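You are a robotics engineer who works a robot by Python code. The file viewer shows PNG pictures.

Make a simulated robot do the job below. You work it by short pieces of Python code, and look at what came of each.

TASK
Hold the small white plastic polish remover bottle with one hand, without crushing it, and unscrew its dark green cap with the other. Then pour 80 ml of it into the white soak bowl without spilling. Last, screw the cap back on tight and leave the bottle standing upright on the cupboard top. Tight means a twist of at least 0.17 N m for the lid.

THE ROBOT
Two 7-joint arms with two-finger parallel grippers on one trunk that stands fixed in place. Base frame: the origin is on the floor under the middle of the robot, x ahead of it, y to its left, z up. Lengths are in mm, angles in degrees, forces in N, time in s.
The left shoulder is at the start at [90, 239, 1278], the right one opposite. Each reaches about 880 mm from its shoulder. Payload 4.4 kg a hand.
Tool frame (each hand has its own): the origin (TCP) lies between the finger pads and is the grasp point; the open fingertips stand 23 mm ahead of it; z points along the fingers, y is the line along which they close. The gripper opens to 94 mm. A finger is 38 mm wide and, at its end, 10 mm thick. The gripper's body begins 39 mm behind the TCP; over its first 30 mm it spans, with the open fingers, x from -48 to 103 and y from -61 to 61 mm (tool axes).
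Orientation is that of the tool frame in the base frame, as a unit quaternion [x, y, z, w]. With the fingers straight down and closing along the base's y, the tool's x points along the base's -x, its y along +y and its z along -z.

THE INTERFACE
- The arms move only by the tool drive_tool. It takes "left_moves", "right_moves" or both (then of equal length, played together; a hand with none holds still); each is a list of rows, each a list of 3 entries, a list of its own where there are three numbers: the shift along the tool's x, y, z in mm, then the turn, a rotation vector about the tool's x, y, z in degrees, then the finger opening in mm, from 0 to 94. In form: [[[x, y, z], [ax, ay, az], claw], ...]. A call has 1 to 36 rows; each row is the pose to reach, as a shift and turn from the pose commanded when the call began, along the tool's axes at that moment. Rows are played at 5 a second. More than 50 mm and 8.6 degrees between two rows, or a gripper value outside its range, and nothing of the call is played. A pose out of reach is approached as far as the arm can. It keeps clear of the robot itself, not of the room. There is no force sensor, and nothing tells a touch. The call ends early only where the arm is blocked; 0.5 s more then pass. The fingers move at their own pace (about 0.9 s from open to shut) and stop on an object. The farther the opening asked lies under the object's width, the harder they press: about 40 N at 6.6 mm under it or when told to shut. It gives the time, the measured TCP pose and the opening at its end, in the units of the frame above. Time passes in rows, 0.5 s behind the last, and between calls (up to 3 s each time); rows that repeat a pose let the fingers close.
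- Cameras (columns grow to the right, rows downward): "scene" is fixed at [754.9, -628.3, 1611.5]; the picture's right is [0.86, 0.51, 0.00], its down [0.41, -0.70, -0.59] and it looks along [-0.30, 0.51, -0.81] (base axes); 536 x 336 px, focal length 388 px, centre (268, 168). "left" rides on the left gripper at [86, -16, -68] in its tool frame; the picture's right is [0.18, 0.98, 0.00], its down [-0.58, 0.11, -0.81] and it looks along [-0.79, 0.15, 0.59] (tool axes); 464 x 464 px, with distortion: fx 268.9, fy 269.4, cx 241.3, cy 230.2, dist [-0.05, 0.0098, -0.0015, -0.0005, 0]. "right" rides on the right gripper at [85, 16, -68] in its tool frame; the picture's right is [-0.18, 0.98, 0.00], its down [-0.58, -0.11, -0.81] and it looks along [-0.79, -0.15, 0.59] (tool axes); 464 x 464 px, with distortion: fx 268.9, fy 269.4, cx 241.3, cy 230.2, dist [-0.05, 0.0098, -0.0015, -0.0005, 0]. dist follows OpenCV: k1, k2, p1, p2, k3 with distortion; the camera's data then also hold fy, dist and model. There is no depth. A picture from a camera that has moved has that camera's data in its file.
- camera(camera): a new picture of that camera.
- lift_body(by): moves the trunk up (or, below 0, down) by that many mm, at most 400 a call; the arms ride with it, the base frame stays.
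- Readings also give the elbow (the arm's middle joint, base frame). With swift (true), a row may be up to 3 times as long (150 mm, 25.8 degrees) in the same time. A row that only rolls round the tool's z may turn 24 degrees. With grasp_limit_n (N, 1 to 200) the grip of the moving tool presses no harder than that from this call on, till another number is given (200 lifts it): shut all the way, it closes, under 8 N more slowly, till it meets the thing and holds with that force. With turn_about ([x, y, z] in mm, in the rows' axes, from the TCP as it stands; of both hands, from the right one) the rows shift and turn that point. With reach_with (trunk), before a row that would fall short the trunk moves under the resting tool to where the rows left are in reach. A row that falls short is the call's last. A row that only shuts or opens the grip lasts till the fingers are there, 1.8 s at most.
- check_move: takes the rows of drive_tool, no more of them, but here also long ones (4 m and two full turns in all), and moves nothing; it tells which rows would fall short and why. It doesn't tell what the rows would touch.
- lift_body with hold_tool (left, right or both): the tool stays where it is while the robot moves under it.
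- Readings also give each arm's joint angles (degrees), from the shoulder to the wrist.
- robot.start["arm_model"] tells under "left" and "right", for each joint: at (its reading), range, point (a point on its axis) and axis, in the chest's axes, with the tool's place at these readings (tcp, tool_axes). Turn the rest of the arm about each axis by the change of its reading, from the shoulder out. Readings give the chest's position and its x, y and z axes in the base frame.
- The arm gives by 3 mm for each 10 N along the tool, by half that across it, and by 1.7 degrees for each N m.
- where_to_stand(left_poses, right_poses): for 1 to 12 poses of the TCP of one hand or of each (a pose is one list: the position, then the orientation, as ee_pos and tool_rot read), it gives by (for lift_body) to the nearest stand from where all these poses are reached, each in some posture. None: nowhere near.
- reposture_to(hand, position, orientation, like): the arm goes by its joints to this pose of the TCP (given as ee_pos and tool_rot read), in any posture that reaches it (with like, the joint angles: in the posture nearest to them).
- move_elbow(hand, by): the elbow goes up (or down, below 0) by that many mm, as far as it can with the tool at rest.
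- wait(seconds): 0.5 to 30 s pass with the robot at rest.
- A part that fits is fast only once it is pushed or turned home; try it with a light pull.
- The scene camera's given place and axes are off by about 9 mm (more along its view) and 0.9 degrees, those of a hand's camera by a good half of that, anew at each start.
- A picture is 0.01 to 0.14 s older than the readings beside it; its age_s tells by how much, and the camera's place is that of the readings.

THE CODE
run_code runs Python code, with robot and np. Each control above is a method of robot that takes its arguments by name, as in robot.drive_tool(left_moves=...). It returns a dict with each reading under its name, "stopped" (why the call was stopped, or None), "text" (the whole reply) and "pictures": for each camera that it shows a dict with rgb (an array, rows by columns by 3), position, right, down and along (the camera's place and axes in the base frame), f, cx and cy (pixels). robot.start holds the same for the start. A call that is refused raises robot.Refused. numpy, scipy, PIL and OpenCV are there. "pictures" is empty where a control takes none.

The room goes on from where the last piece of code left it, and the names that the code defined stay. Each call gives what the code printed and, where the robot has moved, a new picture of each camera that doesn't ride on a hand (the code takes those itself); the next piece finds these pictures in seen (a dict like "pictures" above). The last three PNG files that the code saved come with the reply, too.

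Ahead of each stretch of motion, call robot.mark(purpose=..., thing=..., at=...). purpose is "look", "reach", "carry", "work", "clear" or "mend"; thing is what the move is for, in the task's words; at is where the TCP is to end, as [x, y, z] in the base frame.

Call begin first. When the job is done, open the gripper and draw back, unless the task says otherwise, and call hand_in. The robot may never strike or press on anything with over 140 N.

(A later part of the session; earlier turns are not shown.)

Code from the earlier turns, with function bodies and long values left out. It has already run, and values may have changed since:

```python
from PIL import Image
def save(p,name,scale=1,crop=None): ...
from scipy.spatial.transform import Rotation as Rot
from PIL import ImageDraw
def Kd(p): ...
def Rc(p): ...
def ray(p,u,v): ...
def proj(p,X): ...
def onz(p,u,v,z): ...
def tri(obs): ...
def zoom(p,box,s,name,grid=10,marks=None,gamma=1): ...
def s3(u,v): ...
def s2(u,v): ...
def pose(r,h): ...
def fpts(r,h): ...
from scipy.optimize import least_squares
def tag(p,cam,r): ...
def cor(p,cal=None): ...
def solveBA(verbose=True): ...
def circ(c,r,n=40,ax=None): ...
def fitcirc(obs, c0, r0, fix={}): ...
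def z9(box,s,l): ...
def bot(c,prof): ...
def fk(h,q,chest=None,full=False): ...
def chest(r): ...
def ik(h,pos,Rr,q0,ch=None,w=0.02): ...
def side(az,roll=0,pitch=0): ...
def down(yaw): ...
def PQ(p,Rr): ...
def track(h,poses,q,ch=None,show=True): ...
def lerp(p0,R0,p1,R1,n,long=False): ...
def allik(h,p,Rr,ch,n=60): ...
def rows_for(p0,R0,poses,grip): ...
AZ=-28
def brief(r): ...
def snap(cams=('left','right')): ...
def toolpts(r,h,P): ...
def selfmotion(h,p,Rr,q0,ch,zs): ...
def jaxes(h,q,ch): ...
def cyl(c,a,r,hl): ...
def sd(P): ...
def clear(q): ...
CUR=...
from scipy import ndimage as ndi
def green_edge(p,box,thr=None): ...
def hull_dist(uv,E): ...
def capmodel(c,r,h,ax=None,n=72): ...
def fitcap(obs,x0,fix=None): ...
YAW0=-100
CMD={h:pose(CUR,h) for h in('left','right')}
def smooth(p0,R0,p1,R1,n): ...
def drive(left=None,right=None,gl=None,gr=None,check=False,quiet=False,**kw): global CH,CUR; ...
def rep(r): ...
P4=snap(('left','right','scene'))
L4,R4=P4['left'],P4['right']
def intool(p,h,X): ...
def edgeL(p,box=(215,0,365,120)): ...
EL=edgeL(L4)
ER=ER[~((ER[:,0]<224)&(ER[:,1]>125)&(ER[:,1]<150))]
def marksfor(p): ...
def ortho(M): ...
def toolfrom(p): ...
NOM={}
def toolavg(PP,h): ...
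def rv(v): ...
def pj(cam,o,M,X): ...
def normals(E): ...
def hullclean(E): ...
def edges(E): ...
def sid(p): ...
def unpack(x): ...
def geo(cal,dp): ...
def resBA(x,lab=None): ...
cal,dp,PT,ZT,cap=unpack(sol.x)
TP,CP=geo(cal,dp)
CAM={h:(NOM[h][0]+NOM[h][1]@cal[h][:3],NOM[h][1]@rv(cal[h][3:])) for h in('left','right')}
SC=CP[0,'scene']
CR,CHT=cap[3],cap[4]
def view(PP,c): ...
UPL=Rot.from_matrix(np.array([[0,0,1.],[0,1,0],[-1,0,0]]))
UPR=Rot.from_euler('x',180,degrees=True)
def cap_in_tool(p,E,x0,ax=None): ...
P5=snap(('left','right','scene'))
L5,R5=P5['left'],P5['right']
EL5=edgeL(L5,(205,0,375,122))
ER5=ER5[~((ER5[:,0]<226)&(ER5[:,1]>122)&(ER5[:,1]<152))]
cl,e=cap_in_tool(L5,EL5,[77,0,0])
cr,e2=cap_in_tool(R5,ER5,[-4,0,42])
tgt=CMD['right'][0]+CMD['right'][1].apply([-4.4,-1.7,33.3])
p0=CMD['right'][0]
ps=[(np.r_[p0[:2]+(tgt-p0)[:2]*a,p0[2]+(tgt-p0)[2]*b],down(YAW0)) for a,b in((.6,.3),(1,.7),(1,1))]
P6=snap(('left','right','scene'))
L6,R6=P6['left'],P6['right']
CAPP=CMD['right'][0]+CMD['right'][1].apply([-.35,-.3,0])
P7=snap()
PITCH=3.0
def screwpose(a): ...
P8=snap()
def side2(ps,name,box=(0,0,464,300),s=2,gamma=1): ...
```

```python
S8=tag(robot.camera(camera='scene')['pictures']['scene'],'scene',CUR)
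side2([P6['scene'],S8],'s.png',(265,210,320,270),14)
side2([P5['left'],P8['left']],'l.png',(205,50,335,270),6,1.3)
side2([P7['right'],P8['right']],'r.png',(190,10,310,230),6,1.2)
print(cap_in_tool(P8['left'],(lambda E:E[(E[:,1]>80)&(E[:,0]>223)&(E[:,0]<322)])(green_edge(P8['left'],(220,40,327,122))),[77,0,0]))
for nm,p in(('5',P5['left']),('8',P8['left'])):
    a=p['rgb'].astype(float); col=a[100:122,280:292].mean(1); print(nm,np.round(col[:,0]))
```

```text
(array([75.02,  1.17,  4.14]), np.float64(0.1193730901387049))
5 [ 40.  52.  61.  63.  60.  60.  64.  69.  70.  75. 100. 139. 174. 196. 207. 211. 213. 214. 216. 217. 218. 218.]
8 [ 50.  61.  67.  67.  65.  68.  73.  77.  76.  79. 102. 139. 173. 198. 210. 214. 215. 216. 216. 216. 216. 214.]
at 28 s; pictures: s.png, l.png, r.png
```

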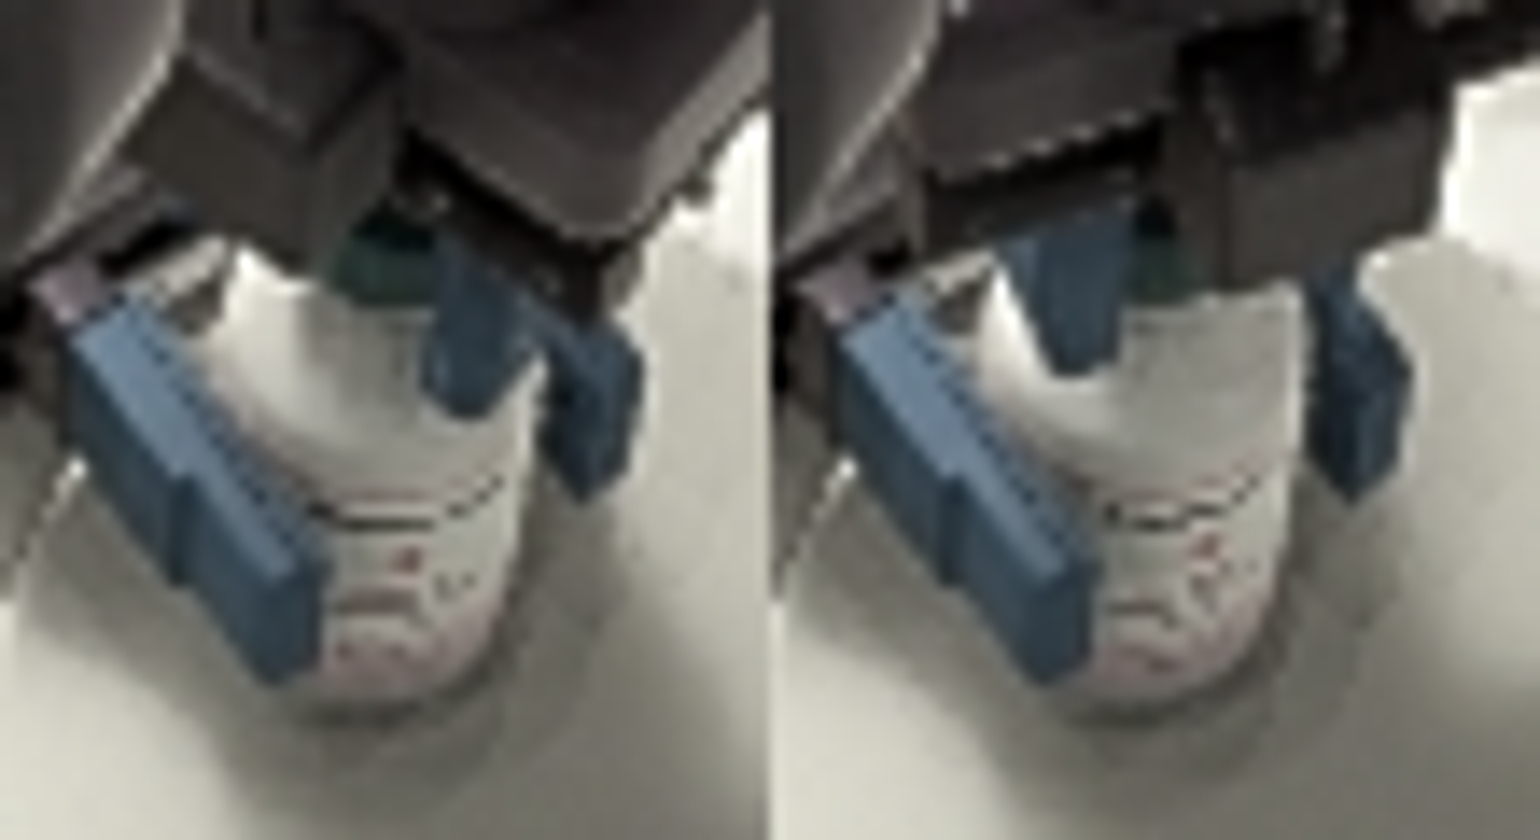

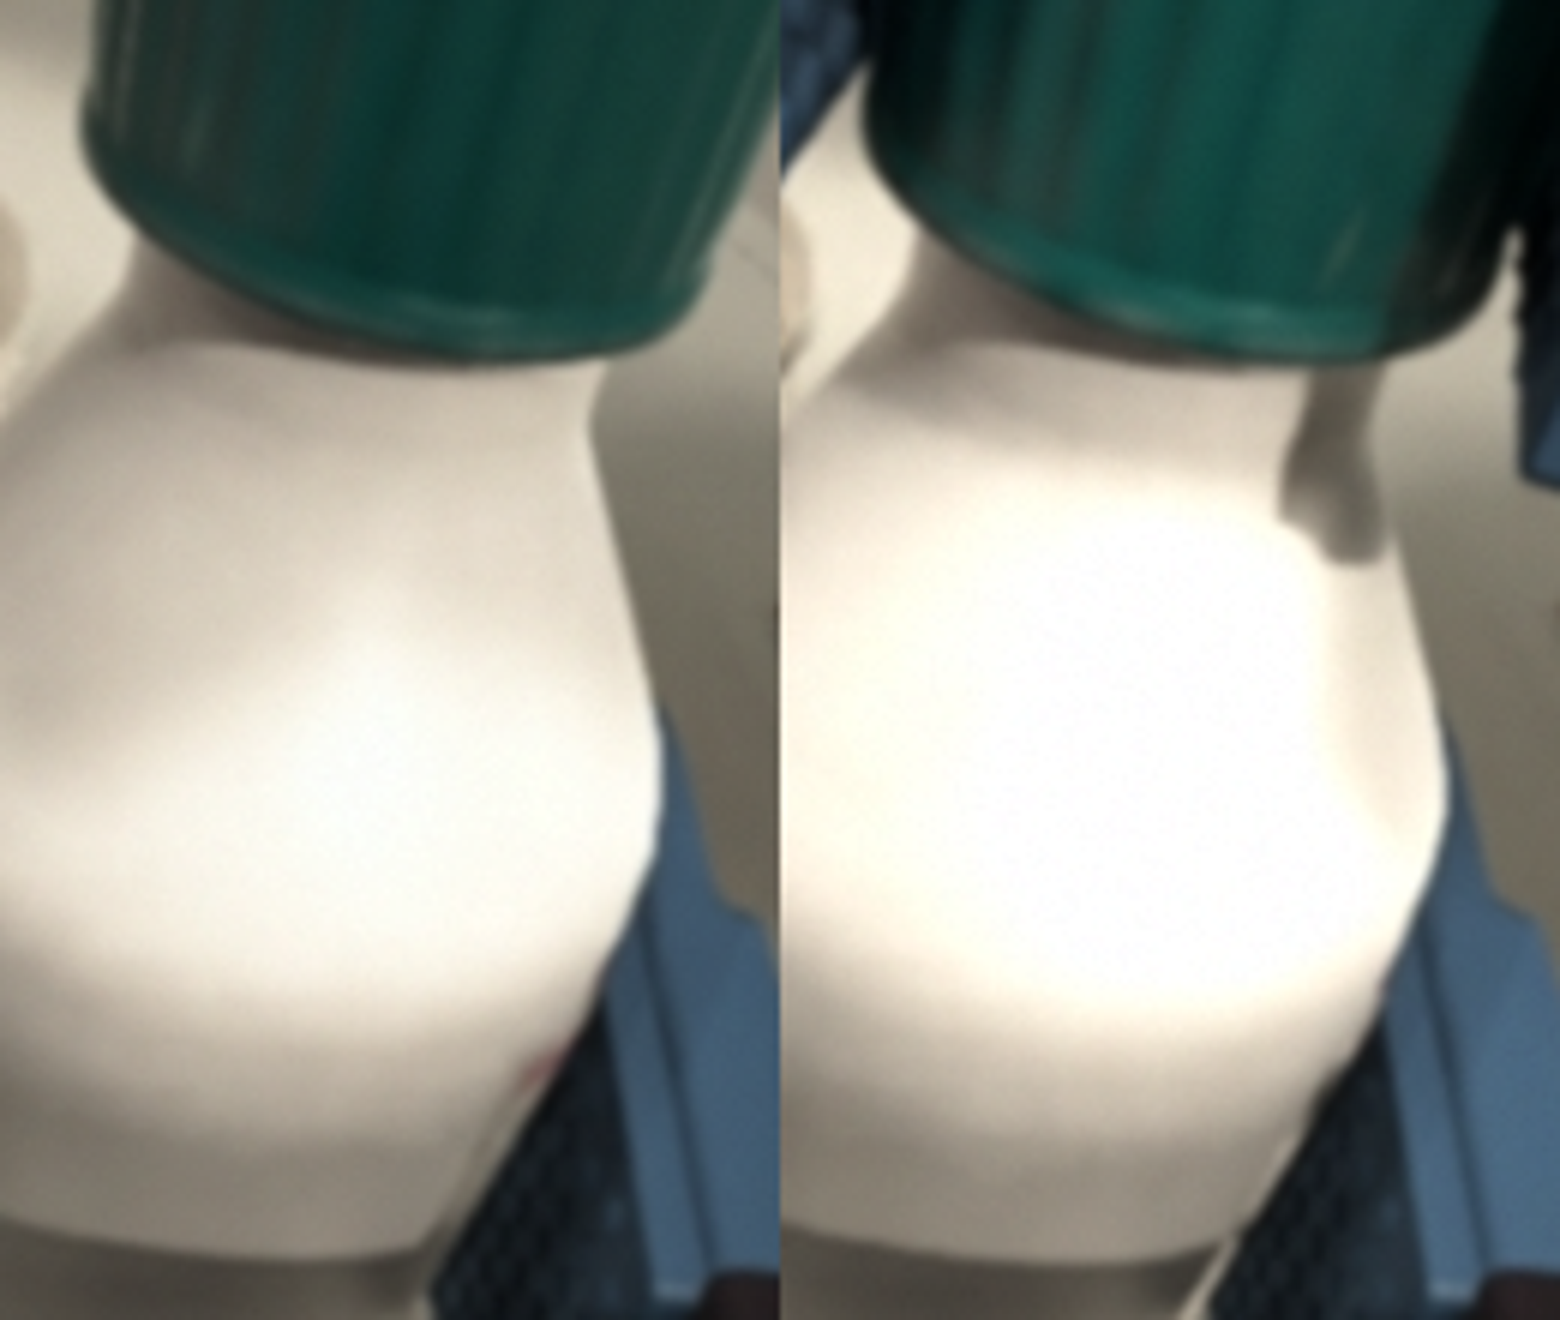

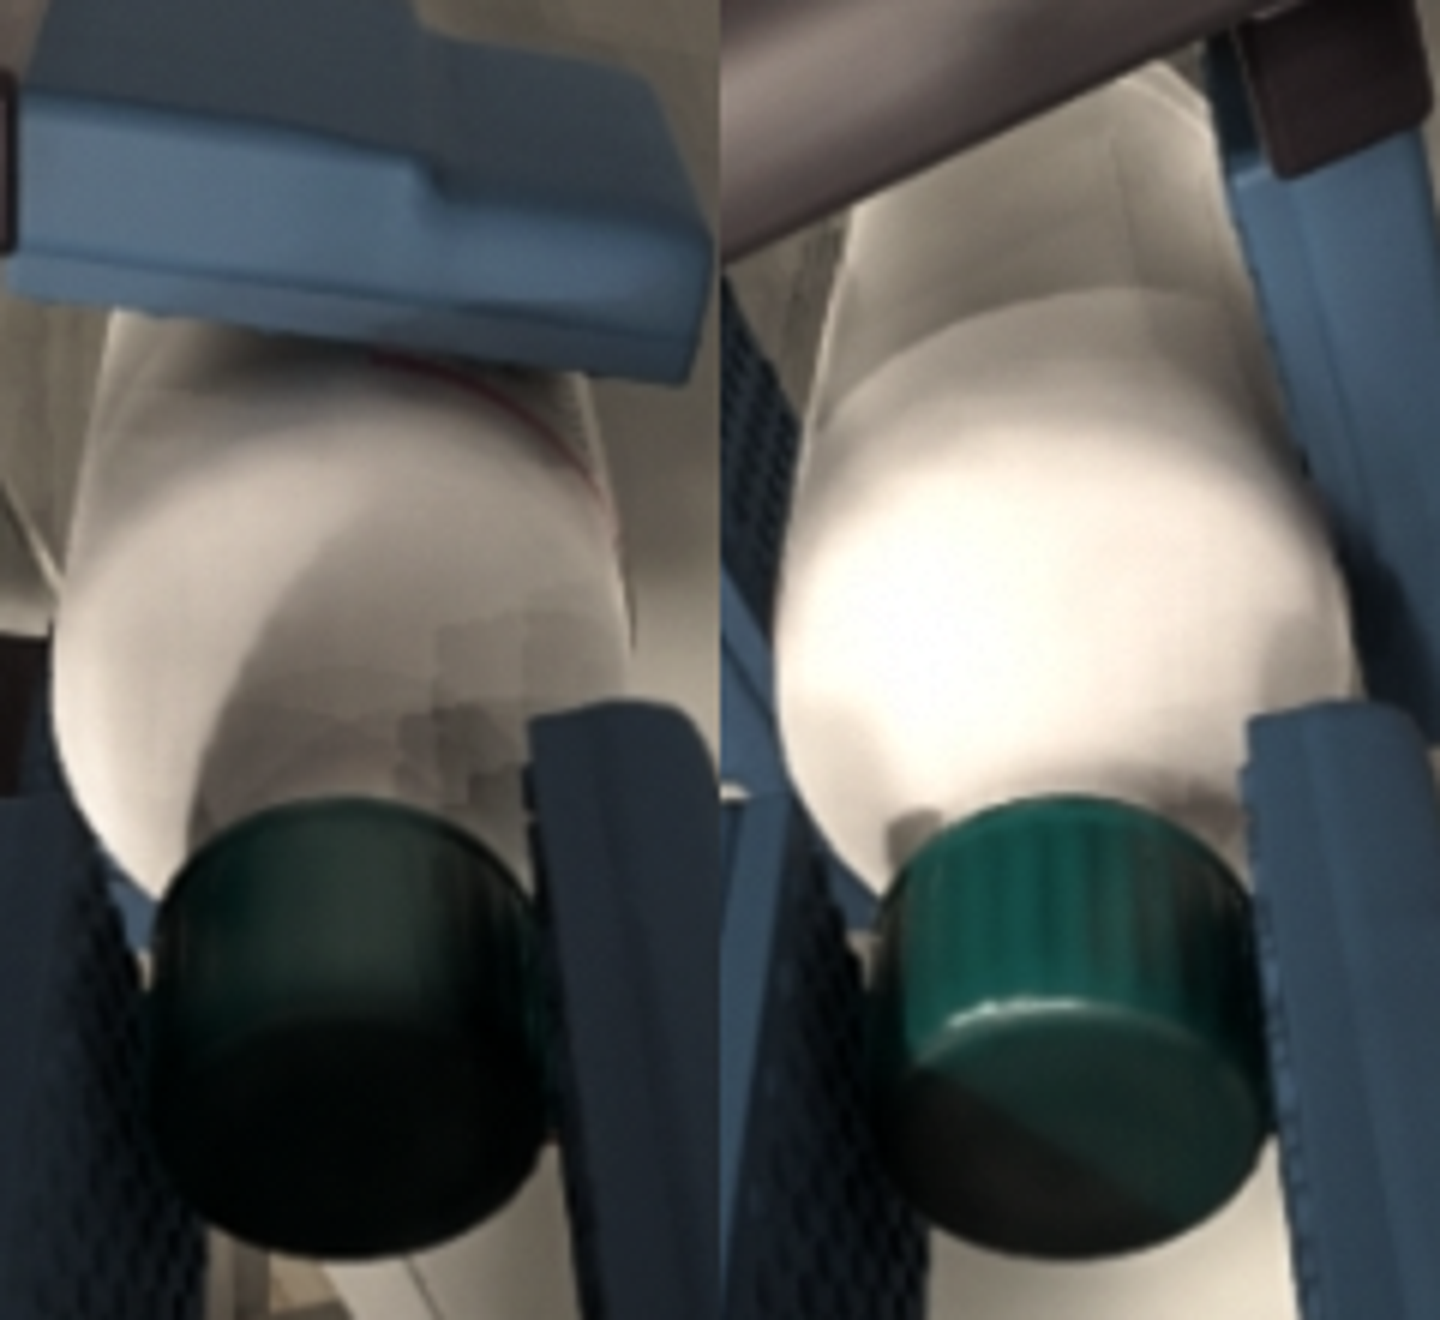

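```python
import matplotlib; matplotlib.use('Agg'); import matplotlib.pyplot as plt
def unwrap(p,c,a0,a1,zs=(-4,-14),r=None):
    h=p['cam']; ax=UPL if h=='left' else UPR; an=np.radians(np.arange(a0,a1,.5)); zz=np.linspace(*zs,30)
    A,Z=np.meshgrid(an,zz); rr=r or CR-.3
    X=np.array(c)+ax.apply(np.stack([rr*np.cos(A),rr*np.sin(A),Z],-1).reshape(-1,3))
    uv=pj(h,*CAM[h],X); g=p['rgb'].astype(float).sum(2)
    return np.degrees(an),ndi.map_coordinates(g,[uv[:,1],uv[:,0]],order=3).reshape(A.shape)
fig,ax=plt.subplots(2,1,figsize=(14,9))
for p,l in((P4['left'],'4'),(P5['left'],'5'),(P8['left'],'8')):
    an,U=unwrap(p,cl if l!='4' else [76.9,1.68,.32],-50,80); u=np.log(U.mean(0)); u-=ndi.gaussian_filter1d(u,10); ax[0].plot(an,u,label=l)
for p,l in((P7['right'],'7'),(P8['right'],'8')):
    an,U=unwrap(p,[0,0,7.5],-75,55); u=np.log(U.mean(0)); u-=ndi.gaussian_filter1d(u,10); ax[1].plot(an,u,label=l)
for a in ax: a.legend(); a.grid(); a.set_ylim(-.12,.12)
plt.savefig('s.png'); plt.close()
```

```text
Traceback (most recent call last):
  File "code36", line 2, in <module>
    import matplotlib; matplotlib.use('Agg'); import matplotlib.pyplot as plt
    ^^^^^^^^^^^^^^^^^
ModuleNotFoundError: No module named 'matplotlib'
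at 28 s; pictures: none, as the robot has not moved
```

```python
def unwrap(p,c,a0,a1,zs=(-4,-14),r=None):
    h=p['cam']; ax=UPL if h=='left' else UPR; an=np.radians(np.arange(a0,a1,.5)); zz=np.linspace(*zs,30)
    A,Z=np.meshgrid(an,zz); rr=r or CR-.3
    X=np.array(c)+ax.apply(np.stack([rr*np.cos(A),rr*np.sin(A),Z],-1).reshape(-1,3))
    uv=pj(h,*CAM[h],X); g=p['rgb'].astype(float).sum(2)
    return np.degrees(an),ndi.map_coordinates(g,[uv[:,1],uv[:,0]],order=3).reshape(A.shape)
def plot(panels,name,W_=1400,H_=400):
    im=Image.new('RGB',(W_,H_*len(panels)),'white'); d=ImageDraw.Draw(im); cols=['red','blue','green','black','orange','purple']
    for k,(cs,xl,yl,xt,yt) in enumerate(panels):
        fx=lambda x:(np.array(x)-xl[0])/(xl[1]-xl[0])*W_; fy=lambda y:H_*k+H_-(np.clip(y,*yl)-yl[0])/(yl[1]-yl[0])*H_
        for x in np.arange(xl[0],xl[1],xt): d.line([fx(x),H_*k,fx(x),H_*k+H_],fill=(220,220,220)); d.text((fx(x)+2,H_*k+H_-12),'%g'%x,fill='black')
        for y in np.arange(yl[0],yl[1],yt): d.line([0,fy(y),W_,fy(y)],fill=(220,220,220)); d.text((2,fy(y)-11),'%.3g'%y,fill='black')
        for i,(x,y) in enumerate(cs): d.line(list(zip(fx(x),fy(np.array(y)))),fill=cols[i%6],width=2)
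    im.save(name)
def ribs(p,c,a0,a1):
    an,U=unwrap(p,c,a0,a1); u=np.log(U.mean(0)); return an,u-ndi.gaussian_filter1d(u,10)
plot([([ribs(P4['left'],[76.9,1.68,.32],-50,80),ribs(P5['left'],cl,-50,80),ribs(P8['left'],cl,-50,80)],(-50,80),(-.1,.1),10,.05),
      ([ribs(P7['right'],[0,0,7.5],-75,55),ribs(P8['right'],[0,0,7.5],-75,55)],(-75,55),(-.1,.1),10,.05)],'s.png')
```

```text
at 28 s; pictures: s.png
```

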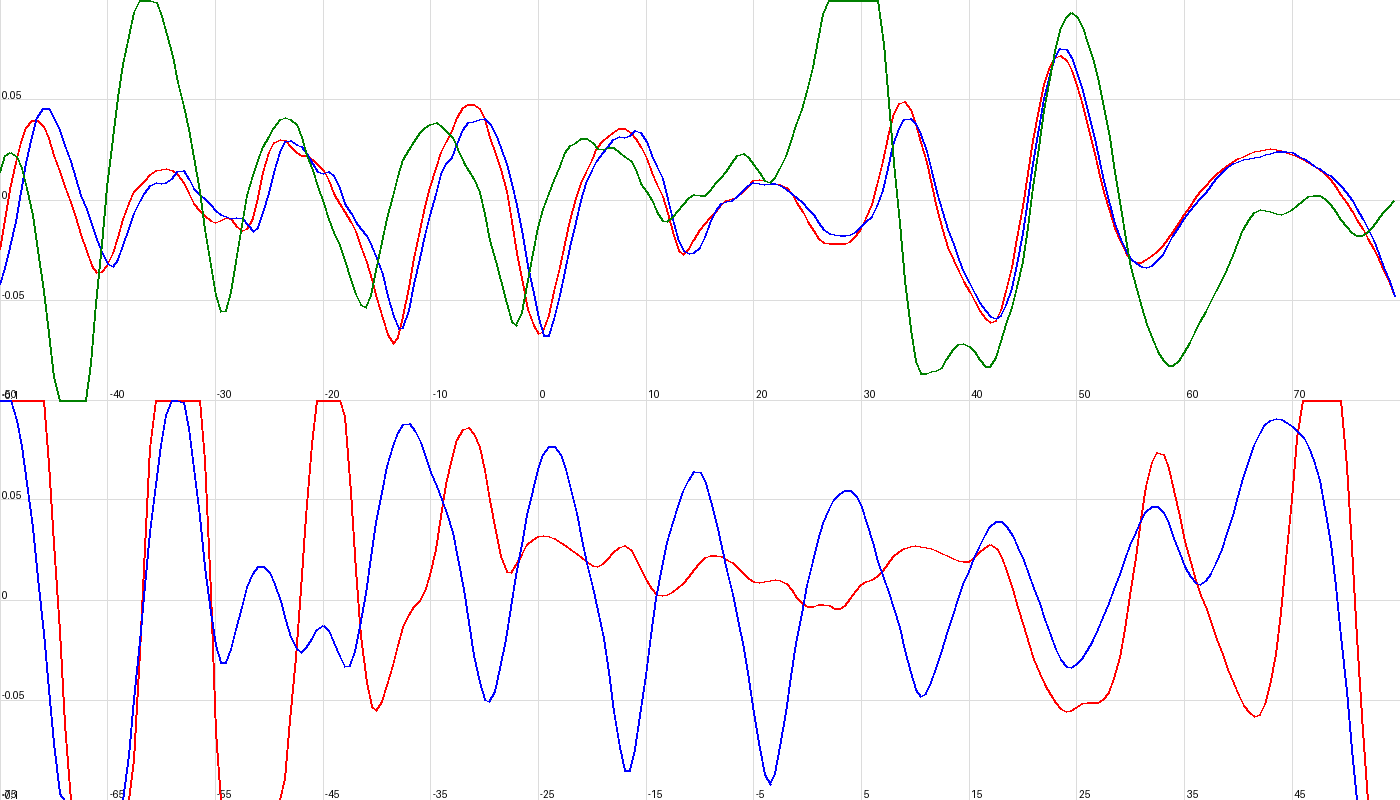

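```python
r=drive([CMD['left']],gl=44.0,quiet=True); print(r['left_finger_gap'],r['right_finger_gap'])
def screwpose(a): return (CAPP+[0,0,.3+PITCH*(a-60)/360],down(YAW0+a))
robot.mark(purpose='work',thing='dark green cap',at=[float(v) for v in screwpose(105)[0]])
r=drive(right=[screwpose(a) for a in(61,65,72,80,88.5,97,105)],grasp_limit_n=38)
P9=snap(('left','right','scene'))
side2([S8,P9['scene']],'s.png',(265,210,320,270),14)
side2([P8['left'],P9['left']],'l.png',(130,0,400,290),3); side2([P8['right'],P9['right']],'r.png',(140,0,360,280),3.5,.9)
def capedge(p,u=286):
    col=p['rgb'].astype(float)[60:125,u-4:u+4,0].mean(1); g=np.gradient(col); i=np.argmax(g); w=g[i-2:i+3]; return 60+i+(w*np.arange(-2,3)).sum()/w.sum()
print([capedge(P['left']) for P in(P5,P8,P9)])
```

```text
45.7 26.5
t 30.0 stopped None []
  left [ 621.8 -271.4  858.4] err [-0.25  0.51 -0.6 ] rot err(base) [ 0.29 -0.16  0.03] gap 45.7 q [116.3, 8.8, -100.9, 91.4, -14.4, -84.6, -67.1] elbow [571.5, 104.6, 1001.8]
  right [ 622.8 -272.1  943.5] err [ 2.79  2.73 -1.88] rot err(base) [ 0.02 -0.57  0.27] gap 26.5 q [104.4, 89.2, -65.9, 123.2, 95.8, -85.9, 54.5] elbow [417.8, -553.3, 1121.7]
[np.float64(111.01680672268908), np.float64(111.07044334975369), np.float64(109.63538722442058)]
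at 30 s; pictures: scene, s.png, l.png, r.png
```

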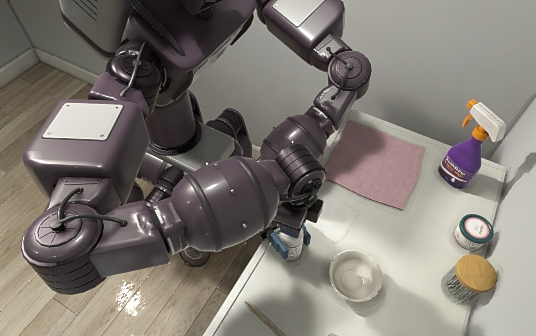

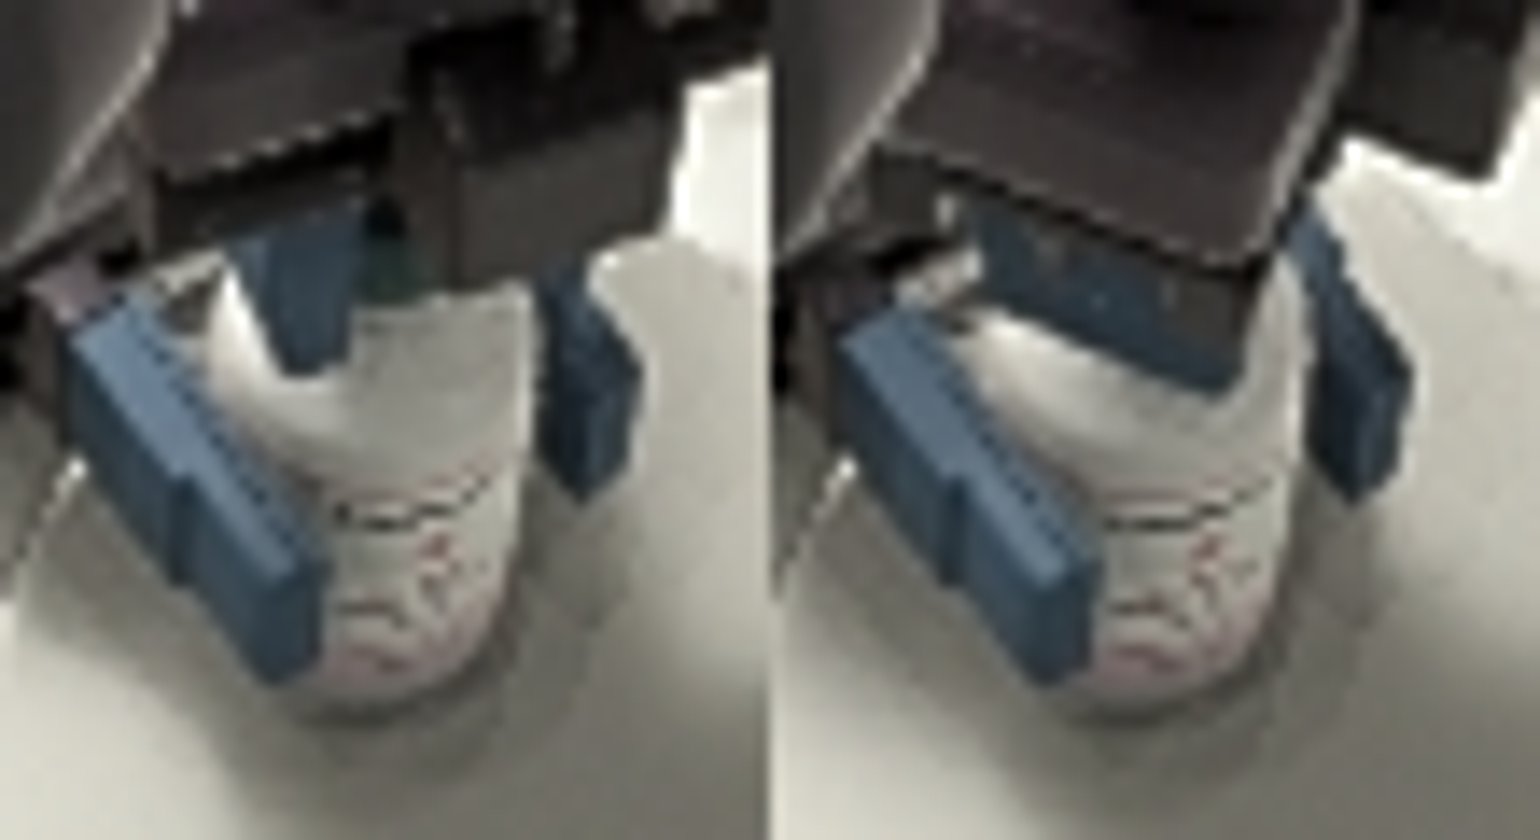

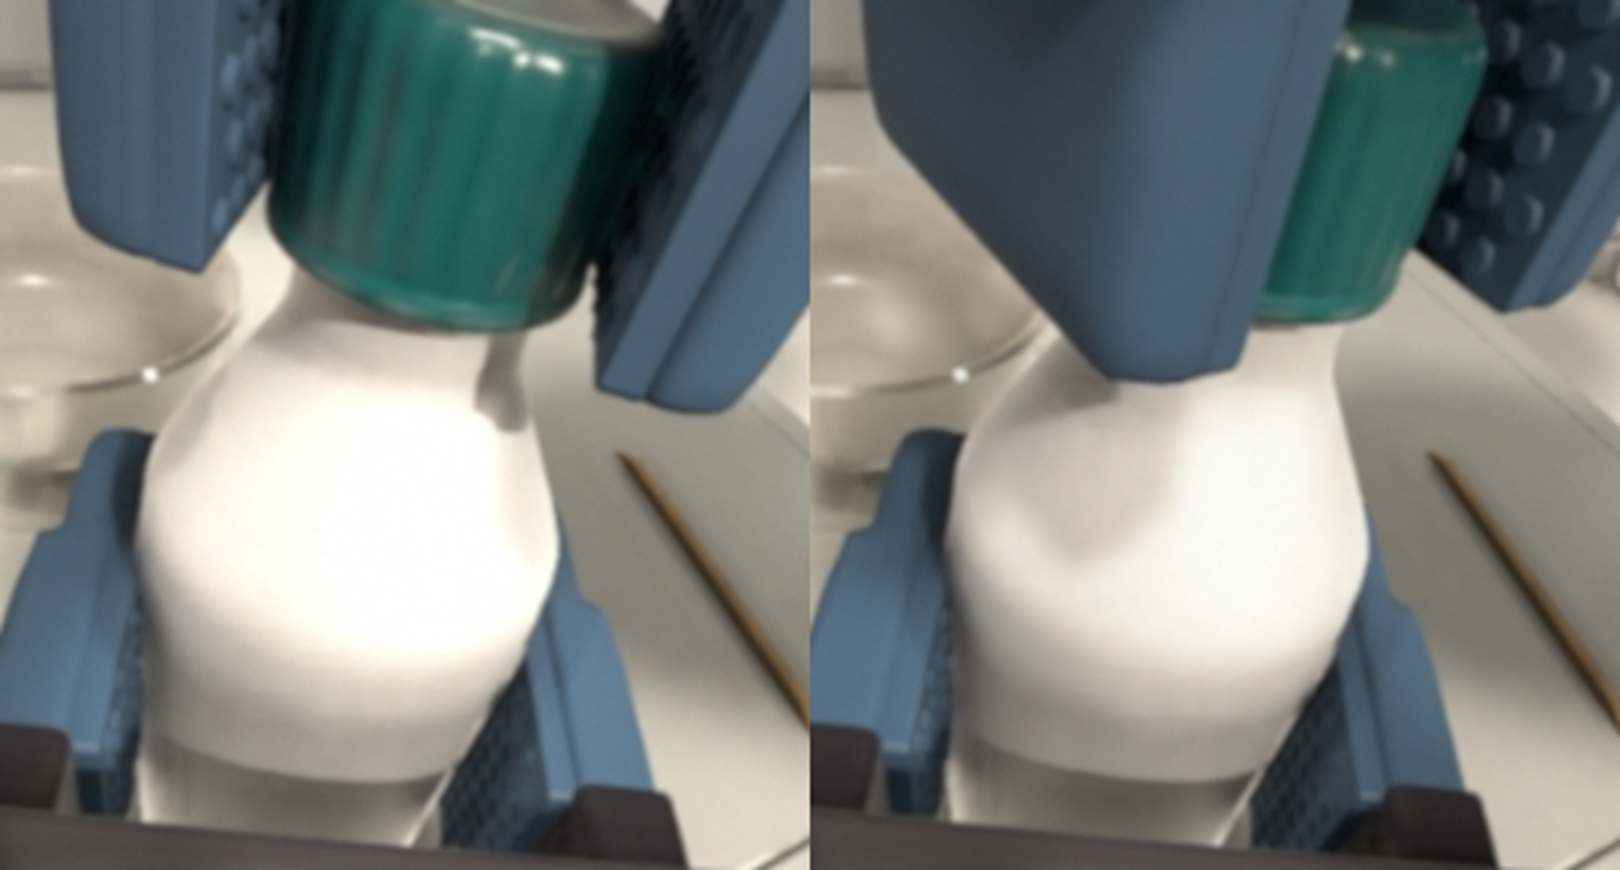

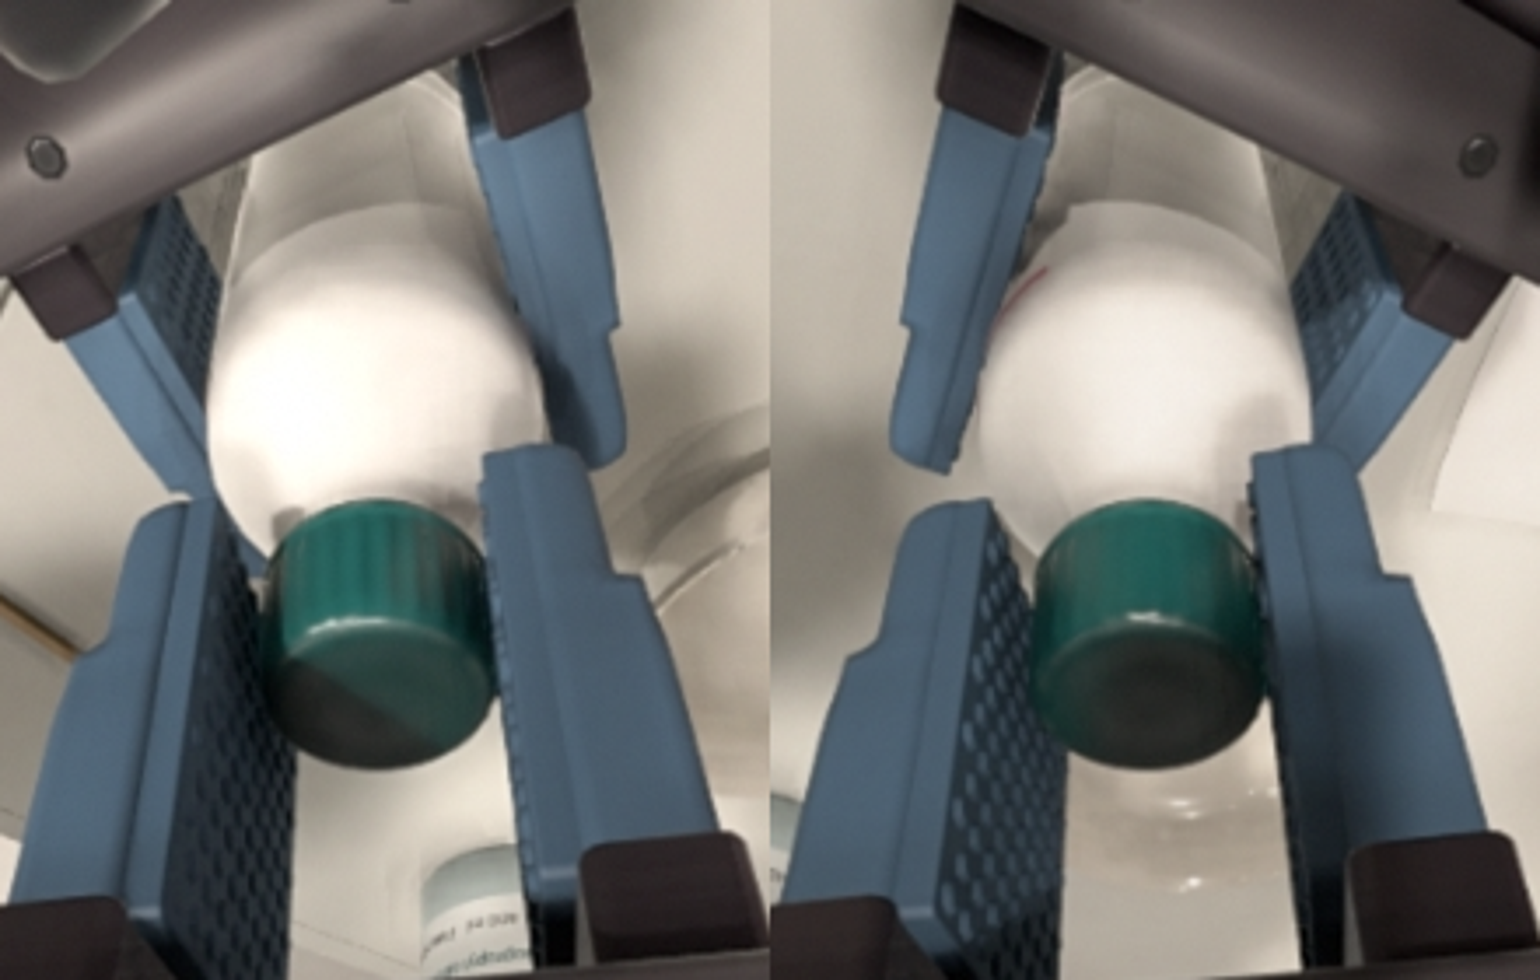

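```python
robot.mark(purpose='work',thing='dark green cap',at=[float(v) for v in screwpose(250)[0]])
try:
    r=drive(right=[screwpose(a) for a in(115,133,153,173,193,213,233,250)])
except robot.Refused as e:
    print('refused',e); r=drive(right=[screwpose(a) for a in np.linspace(105,250,18)[1:]])
P10=snap(('left','right','scene'))
side2([P8['left'],P10['left']],'l.png',(130,0,400,290),3); side2([P9['right'],P10['right']],'r.png',(140,0,360,280),3.5,.9)
print([capedge(P['left']) for P in(P5,P8,P9,P10)])
print(pj('left',*CAM['left'],[[cl[0]-CHT+dz,0,-CR] for dz in(0,1,2,3)]))
```

```text
t 32.0 stopped None []
  left [ 623.7 -273.2  858.4] err [ 1.65 -1.29 -0.6 ] rot err(base) [-0.04 -0.16  0.01] gap 46.0 q [116.4, 8.8, -100.8, 91.3, -14.5, -84.6, -66.9] elbow [570.0, 109.5, 996.3]
  right [ 620.8 -271.6  945.2] err [ 0.79  3.23 -1.38] rot err(base) [0.5  0.1  0.34] gap 26.5 q [101.3, 88.7, -61.7, 122.9, 96.2, -87.5, -90.7] elbow [421.9, -553.9, 1117.6]
[np.float64(111.01680672268908), np.float64(111.07044334975369), np.float64(109.63538722442058), np.float64(101.59703075291623)]
[[274.57 107.85]
 [275.82 103.67]
 [277.11  99.38]
 [278.42  94.99]]
at 32 s; pictures: scene, l.png, r.png
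```

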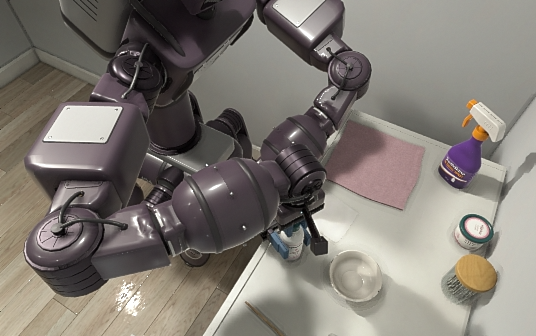

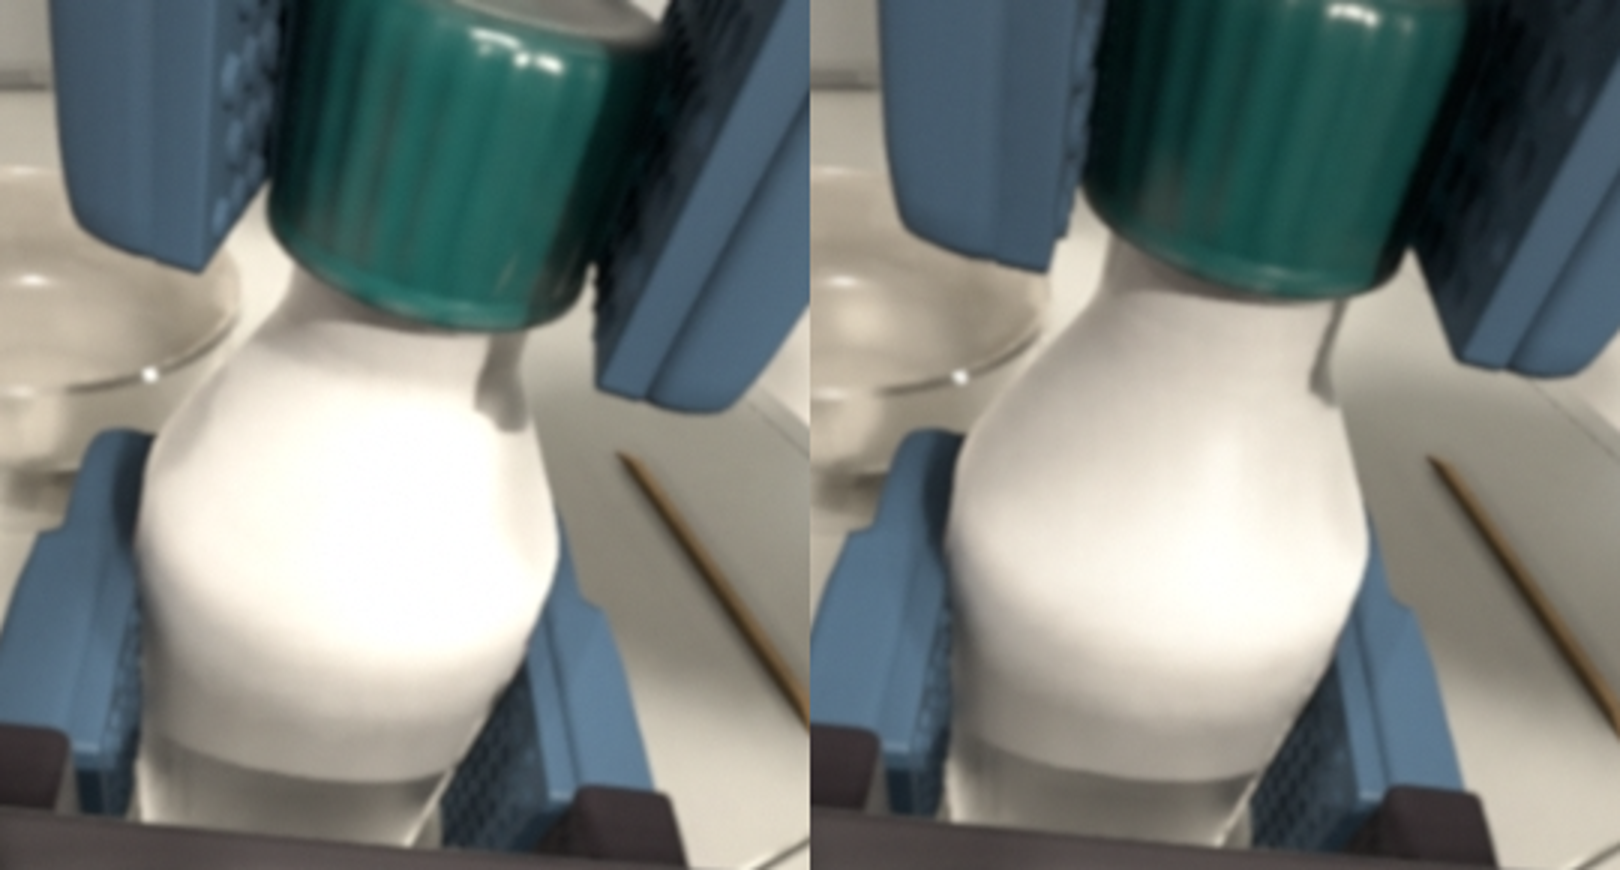

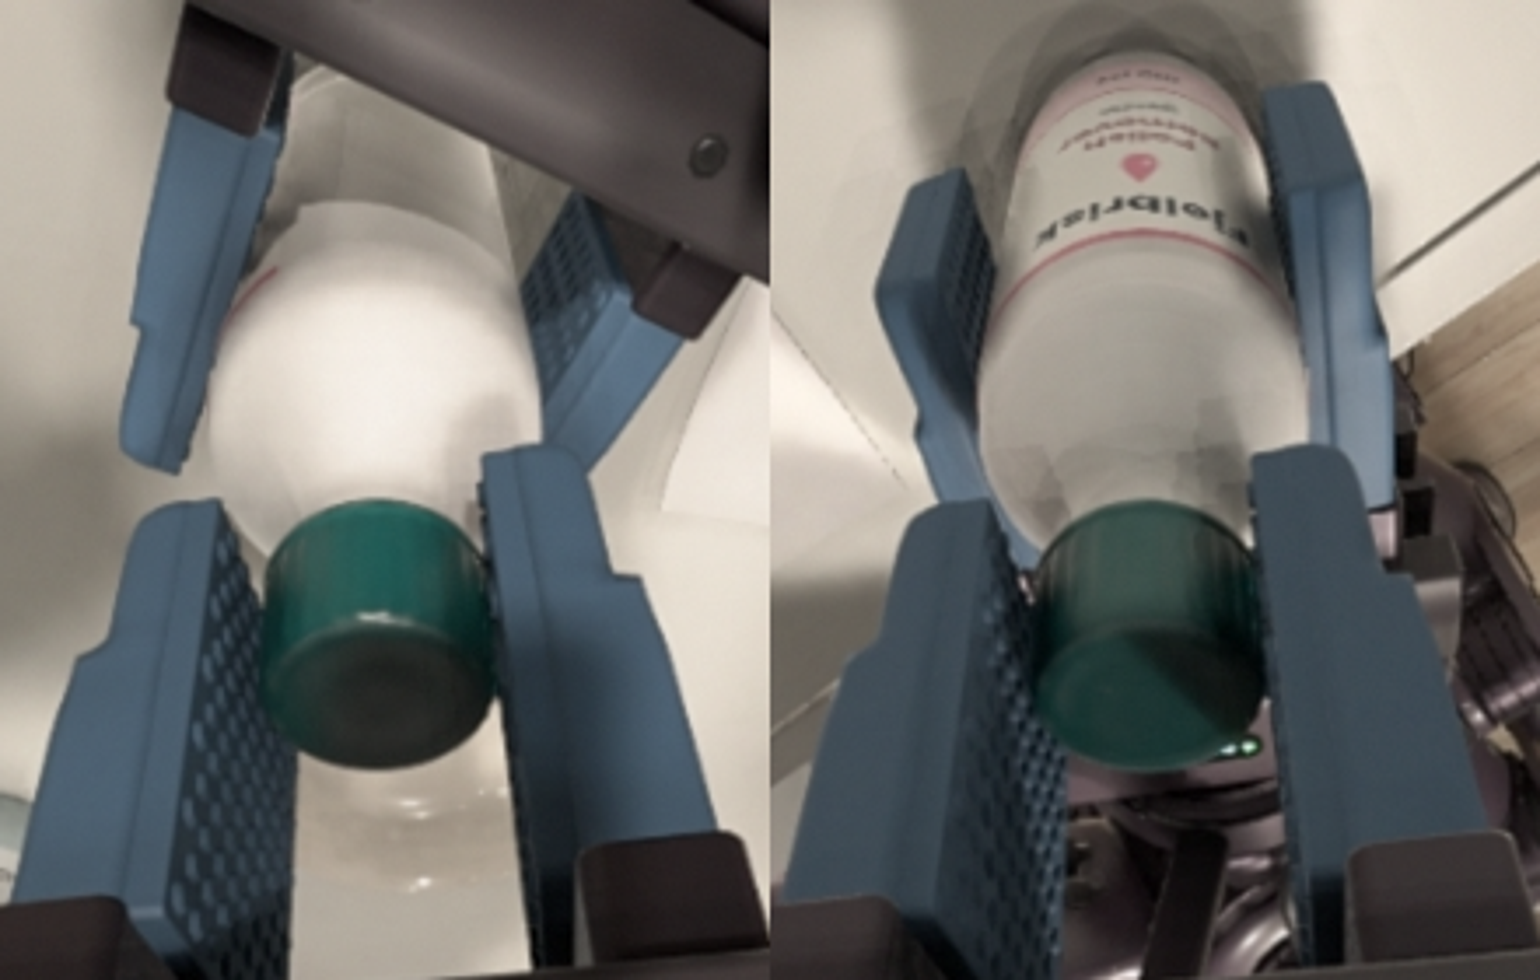

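```python
z250=CMD['right'][0].copy()
ps=[(z250+[0,0,dz],down(YAW0+a)) for a,dz in((263,.5),(283,1.0),(303,1.8),(317,2.8),(323,4.2))]
robot.mark(purpose='work',thing='dark green cap',at=[float(v) for v in ps[-1][0]])
r=drive(right=ps)
P11=snap(('left','right','scene'))
side2([P7['left'],P11['left']],'l.png',(130,0,464,290),2.4); side2([P10['right'],P11['right']],'r.png',(140,0,360,280),3.5,.9)
side2([P10['right']],'s.png',(205,10,285,80),12); im=Image.open('s.png').rotate(180); im.save('s.png')
```

```text
t 33.4 stopped None []
  left [ 622.2 -271.9  859.4] err [0.15 0.01 0.4 ] rot err(base) [ 0.04 -0.18  0.08] gap 45.8 q [116.0, 8.8, -101.0, 91.2, -14.7, -84.4, -66.7] elbow [568.4, 108.5, 1002.9]
  right [ 622.1 -274.   948.8] err [ 2.09  0.83 -1.98] rot err(base) [-0.21 -0.08  0.18] gap 26.5 q [100.8, 88.5, -61.0, 122.7, 95.9, -88.3, -163.6] elbow [417.8, -554.8, 1118.1]
at 33 s; pictures: scene, l.png, r.png, s.png
```

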